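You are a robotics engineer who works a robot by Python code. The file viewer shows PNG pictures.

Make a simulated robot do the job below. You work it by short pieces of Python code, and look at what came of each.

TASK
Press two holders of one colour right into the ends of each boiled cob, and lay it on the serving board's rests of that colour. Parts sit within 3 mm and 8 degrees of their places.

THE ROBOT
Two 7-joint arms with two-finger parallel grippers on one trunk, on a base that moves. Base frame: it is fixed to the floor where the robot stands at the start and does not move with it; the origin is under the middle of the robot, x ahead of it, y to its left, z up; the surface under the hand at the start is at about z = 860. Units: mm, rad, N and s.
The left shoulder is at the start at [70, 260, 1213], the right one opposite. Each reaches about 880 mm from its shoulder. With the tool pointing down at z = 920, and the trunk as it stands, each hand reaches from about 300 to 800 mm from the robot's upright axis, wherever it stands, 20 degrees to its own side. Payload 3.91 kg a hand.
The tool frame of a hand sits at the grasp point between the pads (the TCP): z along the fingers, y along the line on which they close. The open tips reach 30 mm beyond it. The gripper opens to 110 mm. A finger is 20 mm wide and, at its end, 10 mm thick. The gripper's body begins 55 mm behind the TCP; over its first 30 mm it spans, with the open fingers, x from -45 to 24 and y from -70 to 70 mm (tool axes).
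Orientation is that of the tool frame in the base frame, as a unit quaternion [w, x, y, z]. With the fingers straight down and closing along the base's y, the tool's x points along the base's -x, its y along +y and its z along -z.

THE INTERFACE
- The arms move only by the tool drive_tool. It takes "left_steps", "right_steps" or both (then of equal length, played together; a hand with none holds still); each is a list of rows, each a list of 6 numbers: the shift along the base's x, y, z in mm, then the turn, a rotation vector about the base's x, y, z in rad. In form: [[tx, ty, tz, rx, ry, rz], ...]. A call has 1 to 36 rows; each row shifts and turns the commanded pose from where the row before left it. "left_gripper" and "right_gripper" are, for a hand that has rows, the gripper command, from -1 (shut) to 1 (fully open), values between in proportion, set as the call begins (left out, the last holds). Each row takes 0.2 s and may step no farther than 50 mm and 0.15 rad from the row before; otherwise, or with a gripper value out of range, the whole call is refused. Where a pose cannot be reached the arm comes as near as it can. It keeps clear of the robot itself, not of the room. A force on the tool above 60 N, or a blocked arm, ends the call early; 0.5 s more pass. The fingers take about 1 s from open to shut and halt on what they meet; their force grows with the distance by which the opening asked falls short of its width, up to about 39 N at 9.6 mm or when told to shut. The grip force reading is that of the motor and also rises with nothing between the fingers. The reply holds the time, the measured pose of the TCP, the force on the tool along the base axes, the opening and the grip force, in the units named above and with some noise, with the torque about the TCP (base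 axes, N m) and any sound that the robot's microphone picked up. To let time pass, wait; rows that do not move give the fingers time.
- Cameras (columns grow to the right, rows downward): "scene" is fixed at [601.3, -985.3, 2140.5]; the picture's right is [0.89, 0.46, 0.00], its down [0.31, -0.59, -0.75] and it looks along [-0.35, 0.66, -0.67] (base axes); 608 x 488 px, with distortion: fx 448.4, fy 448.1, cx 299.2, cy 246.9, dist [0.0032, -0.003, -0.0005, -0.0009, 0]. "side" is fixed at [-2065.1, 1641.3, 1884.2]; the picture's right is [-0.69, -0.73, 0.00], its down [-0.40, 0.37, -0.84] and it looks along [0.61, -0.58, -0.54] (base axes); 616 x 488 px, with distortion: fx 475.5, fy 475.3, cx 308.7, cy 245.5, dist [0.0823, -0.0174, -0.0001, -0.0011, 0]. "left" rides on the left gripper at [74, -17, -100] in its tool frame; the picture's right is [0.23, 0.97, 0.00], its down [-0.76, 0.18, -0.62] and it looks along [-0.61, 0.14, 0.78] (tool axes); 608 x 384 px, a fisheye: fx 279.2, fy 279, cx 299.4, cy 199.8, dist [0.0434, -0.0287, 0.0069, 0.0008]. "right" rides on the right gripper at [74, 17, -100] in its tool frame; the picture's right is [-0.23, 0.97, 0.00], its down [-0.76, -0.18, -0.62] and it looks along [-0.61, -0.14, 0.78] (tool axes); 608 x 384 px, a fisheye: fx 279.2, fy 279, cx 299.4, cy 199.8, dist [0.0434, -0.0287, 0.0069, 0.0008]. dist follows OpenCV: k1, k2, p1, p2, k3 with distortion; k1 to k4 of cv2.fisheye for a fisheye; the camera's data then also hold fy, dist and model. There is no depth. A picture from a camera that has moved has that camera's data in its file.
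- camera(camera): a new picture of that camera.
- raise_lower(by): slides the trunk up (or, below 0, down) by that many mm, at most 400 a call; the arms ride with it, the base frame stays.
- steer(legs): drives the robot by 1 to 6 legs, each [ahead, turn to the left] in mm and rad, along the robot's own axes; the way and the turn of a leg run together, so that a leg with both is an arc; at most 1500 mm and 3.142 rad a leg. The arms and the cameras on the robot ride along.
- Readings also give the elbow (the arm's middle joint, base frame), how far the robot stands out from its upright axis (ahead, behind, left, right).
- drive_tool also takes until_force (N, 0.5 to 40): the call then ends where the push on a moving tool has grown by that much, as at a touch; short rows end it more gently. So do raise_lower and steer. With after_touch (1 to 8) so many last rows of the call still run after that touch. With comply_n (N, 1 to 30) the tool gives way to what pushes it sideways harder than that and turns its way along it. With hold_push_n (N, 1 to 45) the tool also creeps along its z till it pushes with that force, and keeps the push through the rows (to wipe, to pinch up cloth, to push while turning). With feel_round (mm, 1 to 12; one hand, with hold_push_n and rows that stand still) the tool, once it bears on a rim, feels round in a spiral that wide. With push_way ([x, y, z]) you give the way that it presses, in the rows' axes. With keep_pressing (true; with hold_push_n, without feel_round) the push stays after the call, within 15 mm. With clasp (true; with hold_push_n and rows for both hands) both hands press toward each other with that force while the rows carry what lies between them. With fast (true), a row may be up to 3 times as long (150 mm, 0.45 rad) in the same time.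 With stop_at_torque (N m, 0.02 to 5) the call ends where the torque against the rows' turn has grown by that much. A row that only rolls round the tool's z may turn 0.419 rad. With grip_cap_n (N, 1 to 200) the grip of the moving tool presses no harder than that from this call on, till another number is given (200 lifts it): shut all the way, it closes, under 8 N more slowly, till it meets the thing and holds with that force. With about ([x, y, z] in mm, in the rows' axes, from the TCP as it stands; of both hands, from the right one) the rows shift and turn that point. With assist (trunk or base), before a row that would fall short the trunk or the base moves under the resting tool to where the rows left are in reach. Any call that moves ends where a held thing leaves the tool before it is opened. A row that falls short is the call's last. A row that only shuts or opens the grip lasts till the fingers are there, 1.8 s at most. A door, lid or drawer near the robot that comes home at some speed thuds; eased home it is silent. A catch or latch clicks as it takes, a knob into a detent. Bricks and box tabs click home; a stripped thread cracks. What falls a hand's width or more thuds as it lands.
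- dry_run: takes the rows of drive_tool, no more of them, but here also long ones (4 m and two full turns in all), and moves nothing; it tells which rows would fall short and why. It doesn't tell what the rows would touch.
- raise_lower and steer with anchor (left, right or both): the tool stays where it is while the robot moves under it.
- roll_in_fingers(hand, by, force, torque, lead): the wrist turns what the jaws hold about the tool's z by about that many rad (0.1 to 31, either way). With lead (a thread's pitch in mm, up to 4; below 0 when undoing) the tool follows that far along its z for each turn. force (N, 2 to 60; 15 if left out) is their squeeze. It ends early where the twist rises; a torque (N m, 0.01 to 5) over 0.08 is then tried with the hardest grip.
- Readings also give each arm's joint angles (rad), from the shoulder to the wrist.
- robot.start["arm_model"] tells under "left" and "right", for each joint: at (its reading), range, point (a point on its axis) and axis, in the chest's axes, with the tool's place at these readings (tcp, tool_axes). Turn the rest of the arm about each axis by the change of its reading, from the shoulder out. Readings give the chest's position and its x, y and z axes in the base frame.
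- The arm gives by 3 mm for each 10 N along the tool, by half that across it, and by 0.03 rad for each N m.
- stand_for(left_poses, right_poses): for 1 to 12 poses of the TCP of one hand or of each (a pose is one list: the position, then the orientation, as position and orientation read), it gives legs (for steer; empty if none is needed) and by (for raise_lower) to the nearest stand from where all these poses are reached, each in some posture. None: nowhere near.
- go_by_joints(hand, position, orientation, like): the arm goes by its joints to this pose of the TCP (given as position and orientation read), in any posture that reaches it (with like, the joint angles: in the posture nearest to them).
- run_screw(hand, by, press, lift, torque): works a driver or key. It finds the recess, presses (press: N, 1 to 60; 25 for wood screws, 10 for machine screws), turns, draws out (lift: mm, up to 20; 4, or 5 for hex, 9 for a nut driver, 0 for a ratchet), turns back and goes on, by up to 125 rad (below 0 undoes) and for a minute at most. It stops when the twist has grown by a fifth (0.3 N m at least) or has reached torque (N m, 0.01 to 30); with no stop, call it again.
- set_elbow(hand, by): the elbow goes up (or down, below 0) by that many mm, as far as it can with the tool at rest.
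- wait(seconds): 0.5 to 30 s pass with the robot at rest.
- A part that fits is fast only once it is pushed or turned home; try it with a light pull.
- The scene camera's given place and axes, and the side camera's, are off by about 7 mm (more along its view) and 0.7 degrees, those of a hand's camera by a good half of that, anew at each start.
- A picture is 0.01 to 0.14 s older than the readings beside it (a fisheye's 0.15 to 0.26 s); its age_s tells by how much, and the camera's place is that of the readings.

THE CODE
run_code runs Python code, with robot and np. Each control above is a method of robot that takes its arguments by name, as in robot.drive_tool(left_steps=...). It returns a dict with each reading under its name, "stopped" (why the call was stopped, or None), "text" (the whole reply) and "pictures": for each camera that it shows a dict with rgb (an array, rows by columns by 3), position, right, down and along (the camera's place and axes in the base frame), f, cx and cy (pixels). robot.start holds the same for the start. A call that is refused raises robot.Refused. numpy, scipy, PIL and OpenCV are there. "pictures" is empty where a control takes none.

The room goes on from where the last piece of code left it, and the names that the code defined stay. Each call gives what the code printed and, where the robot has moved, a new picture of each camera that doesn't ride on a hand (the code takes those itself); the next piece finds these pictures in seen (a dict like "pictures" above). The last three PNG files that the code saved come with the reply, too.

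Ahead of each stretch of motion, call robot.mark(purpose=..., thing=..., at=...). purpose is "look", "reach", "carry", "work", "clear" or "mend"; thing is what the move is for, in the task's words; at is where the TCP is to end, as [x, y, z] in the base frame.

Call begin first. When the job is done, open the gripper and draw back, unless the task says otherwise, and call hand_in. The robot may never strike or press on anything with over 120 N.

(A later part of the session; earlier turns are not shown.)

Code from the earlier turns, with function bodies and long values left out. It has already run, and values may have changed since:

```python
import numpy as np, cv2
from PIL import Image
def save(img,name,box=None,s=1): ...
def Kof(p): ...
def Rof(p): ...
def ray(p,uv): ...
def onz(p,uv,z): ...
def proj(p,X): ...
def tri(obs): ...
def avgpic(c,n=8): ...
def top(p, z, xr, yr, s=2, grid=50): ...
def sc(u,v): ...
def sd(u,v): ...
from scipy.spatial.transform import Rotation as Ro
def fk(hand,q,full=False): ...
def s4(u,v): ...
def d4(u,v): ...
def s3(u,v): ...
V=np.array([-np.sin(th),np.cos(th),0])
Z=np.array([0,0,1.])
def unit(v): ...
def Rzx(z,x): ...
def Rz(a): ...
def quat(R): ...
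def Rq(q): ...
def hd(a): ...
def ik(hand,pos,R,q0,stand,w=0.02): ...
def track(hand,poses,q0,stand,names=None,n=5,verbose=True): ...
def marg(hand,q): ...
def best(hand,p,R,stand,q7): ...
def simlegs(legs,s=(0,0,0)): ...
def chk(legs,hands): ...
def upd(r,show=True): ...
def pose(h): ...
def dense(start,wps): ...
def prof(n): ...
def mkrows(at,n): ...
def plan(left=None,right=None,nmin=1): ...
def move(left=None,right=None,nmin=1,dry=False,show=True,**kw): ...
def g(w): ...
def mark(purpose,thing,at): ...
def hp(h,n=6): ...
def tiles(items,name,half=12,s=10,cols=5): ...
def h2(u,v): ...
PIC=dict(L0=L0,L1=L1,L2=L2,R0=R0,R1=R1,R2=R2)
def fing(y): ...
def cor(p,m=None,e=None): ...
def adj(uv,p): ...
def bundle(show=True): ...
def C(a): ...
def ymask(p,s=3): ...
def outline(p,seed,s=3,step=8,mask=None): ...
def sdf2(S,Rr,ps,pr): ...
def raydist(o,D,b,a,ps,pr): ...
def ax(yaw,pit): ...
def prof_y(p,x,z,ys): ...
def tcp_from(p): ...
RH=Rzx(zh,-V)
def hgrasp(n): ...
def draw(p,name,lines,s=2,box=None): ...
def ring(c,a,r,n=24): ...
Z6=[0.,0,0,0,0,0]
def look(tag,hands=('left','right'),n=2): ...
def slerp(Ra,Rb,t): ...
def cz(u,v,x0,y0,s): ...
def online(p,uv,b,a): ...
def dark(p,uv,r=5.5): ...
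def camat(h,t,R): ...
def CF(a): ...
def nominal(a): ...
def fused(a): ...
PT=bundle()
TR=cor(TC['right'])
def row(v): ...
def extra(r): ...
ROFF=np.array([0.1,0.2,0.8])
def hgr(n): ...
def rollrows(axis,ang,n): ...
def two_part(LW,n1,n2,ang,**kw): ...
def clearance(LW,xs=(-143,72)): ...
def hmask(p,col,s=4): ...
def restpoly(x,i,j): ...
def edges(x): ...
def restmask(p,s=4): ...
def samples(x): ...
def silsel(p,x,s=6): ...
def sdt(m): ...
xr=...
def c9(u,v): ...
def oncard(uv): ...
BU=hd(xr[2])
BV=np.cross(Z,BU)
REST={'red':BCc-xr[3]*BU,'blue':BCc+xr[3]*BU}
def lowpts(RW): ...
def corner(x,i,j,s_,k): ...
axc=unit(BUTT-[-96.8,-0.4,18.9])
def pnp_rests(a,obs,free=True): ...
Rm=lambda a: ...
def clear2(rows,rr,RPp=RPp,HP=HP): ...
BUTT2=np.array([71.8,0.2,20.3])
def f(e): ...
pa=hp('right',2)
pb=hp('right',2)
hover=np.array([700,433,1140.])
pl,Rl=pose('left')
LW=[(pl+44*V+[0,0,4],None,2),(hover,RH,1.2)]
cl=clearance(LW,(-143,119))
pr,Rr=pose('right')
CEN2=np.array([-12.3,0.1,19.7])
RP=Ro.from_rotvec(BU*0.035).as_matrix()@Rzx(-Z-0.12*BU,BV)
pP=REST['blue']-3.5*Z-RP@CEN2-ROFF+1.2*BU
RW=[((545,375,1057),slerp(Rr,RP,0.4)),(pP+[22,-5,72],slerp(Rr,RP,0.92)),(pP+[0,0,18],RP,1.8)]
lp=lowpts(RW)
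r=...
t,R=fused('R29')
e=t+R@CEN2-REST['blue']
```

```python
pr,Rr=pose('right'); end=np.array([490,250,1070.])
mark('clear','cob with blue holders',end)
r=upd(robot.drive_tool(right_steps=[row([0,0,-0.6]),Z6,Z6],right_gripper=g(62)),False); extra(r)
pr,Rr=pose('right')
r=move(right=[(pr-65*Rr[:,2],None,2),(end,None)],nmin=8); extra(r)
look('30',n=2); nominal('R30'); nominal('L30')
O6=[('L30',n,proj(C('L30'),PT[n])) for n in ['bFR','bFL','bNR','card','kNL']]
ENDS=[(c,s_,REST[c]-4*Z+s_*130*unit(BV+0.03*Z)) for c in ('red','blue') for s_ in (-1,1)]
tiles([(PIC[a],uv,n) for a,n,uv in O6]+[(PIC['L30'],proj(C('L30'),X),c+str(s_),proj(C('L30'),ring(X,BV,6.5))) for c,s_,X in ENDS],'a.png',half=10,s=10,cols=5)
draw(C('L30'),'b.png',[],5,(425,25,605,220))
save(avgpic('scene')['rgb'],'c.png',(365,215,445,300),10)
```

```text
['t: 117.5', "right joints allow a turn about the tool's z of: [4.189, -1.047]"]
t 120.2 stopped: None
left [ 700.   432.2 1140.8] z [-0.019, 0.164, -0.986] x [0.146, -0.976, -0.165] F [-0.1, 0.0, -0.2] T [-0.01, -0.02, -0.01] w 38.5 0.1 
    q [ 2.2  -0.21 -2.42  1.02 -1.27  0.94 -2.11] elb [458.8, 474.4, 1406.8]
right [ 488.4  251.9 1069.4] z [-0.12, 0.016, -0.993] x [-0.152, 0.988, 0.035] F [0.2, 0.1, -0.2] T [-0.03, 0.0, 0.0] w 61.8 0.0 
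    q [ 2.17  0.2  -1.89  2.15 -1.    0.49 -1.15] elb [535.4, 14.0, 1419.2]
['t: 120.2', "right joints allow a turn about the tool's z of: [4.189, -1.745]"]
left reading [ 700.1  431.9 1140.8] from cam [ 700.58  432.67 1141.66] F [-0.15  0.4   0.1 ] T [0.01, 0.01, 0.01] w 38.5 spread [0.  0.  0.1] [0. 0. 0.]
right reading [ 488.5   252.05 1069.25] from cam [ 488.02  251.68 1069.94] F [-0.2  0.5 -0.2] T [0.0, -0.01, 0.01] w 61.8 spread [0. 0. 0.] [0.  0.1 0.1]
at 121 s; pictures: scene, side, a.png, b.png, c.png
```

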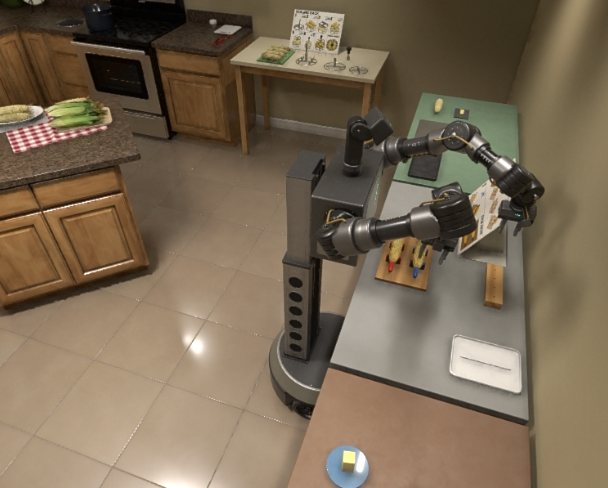

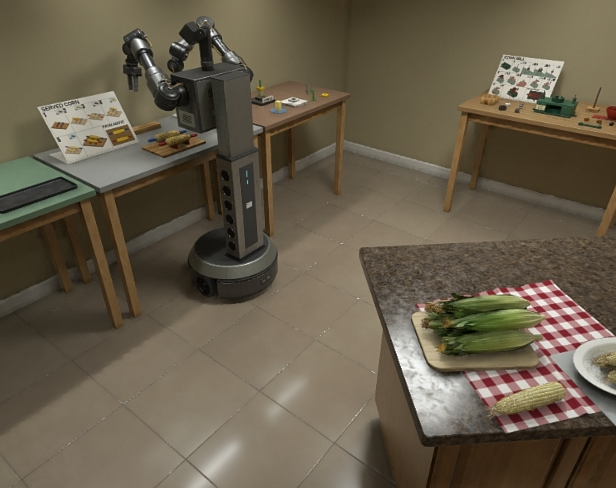

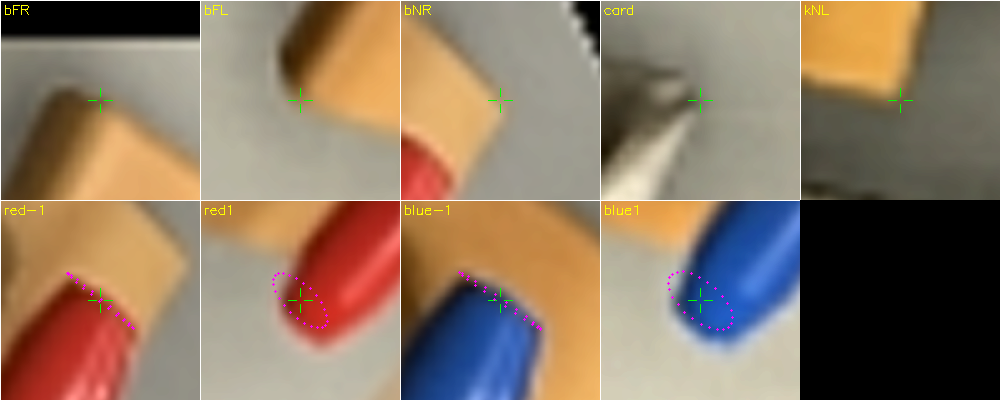

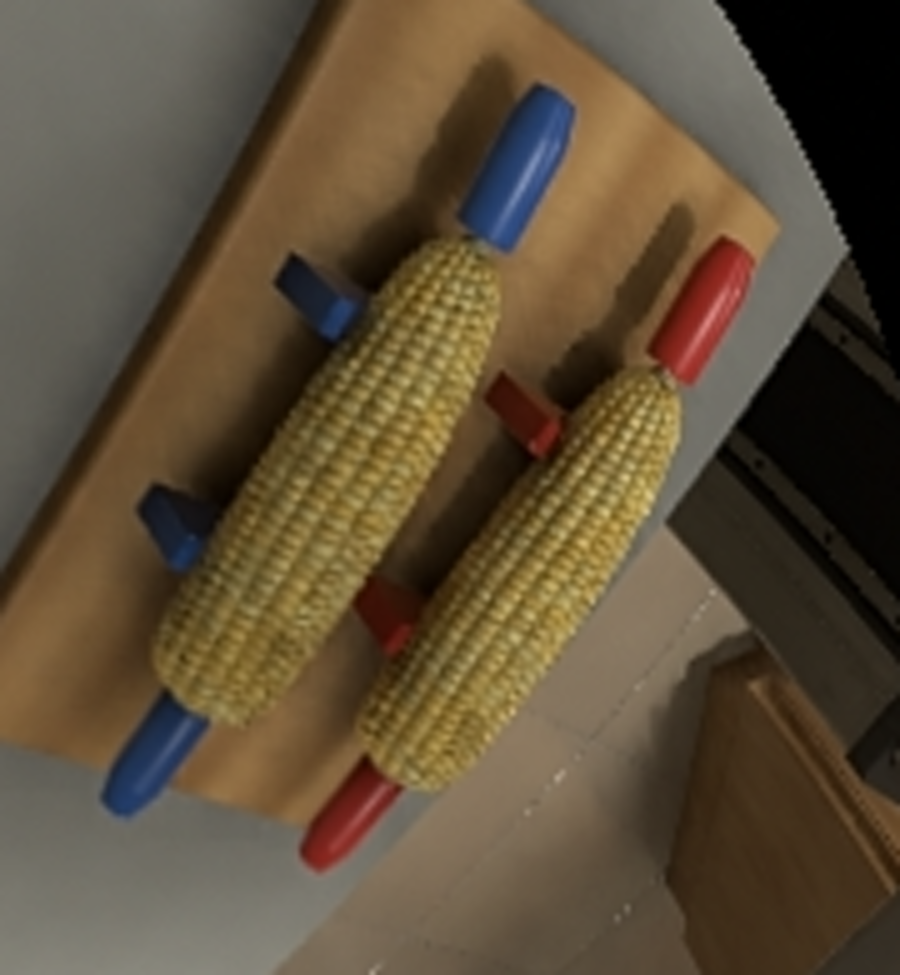

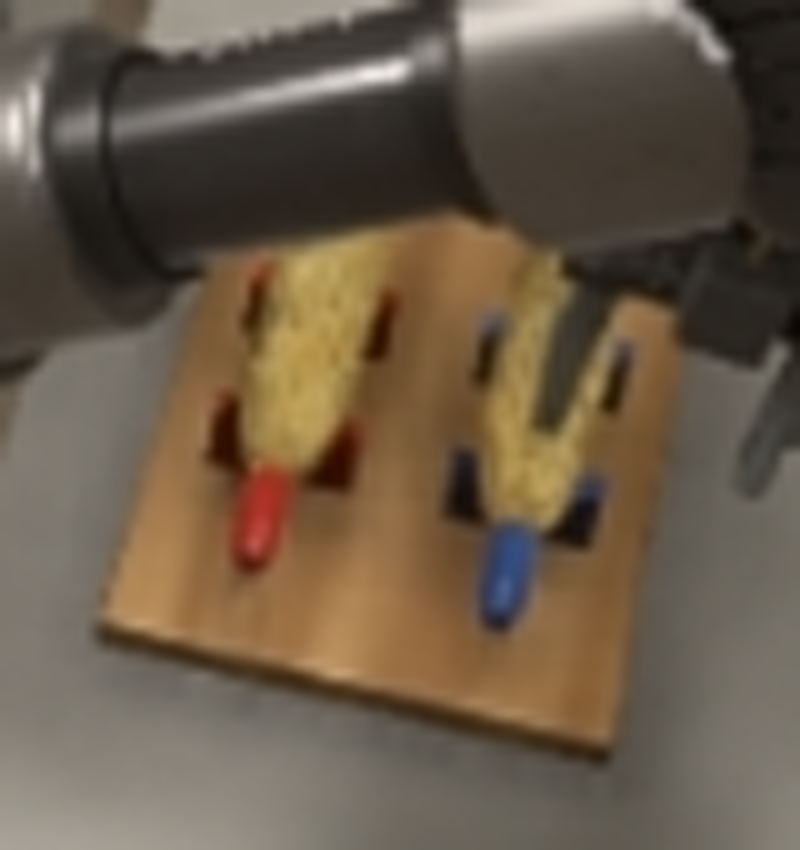

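```python
mark('clear','served cobs',pose('right')[0])
r=upd(robot.drive_tool(left_steps=[Z6],right_steps=[Z6],left_gripper=1,right_gripper=1)); extra(r)
p=hp('left',4)
print(np.abs(p['rgb'][40:190,445:580].astype(float)-PIC['L30']['rgb'][40:190,445:580]).mean())
save(p['rgb'],'a.png',(425,25,605,220),4)
```

```text
t 122.2 stopped: None
left [ 700.4  431.9 1139.8] z [-0.019, 0.164, -0.986] x [0.146, -0.976, -0.165] F [0.0, 0.1, -0.6] T [0.0, 0.04, 0.01] w 109.5 0.1 
    q [ 2.2  -0.21 -2.42  1.01 -1.27  0.94 -2.11] elb [458.8, 474.4, 1406.8]
right [ 488.9  252.1 1069.9] z [-0.123, 0.016, -0.992] x [-0.152, 0.988, 0.035] F [1.5, 0.3, -0.3] T [0.04, 0.0, 0.01] w 109.9 0.1 
    q [ 2.17  0.19 -1.89  2.15 -1.    0.49 -1.15] elb [533.6, 16.8, 1417.3]
['t: 122.2', "left joints allow a turn about the tool's z of: [1.047, -5.236]", "right joints allow a turn about the tool's z of: [4.189, -1.745]"]
3.9858106995884772
at 122 s; pictures: scene, side, a.png
```

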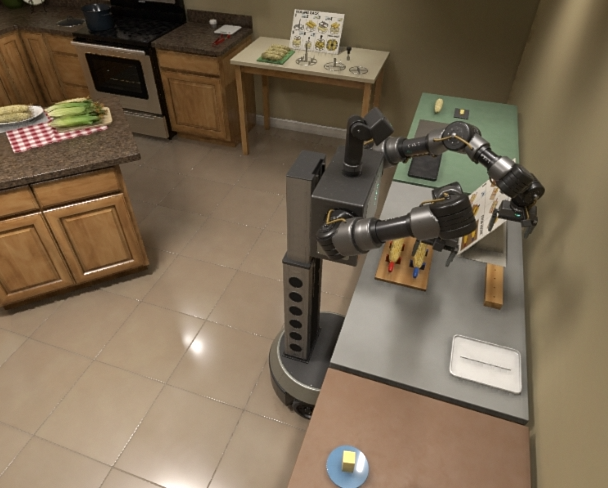

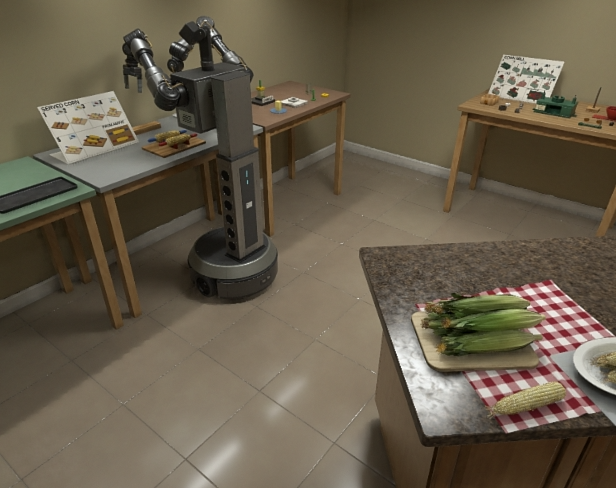

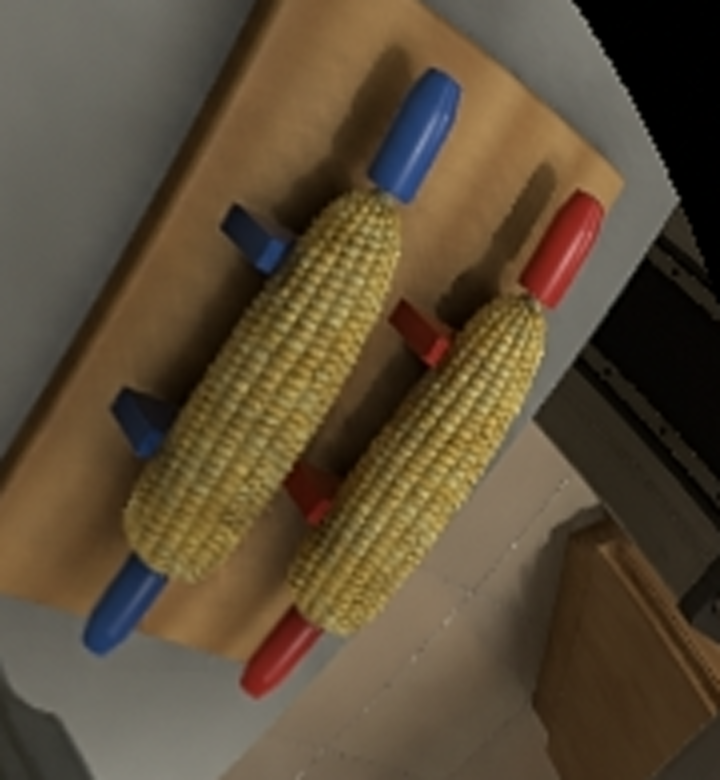

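Request:
hand_in()

```text
Handed in.
```

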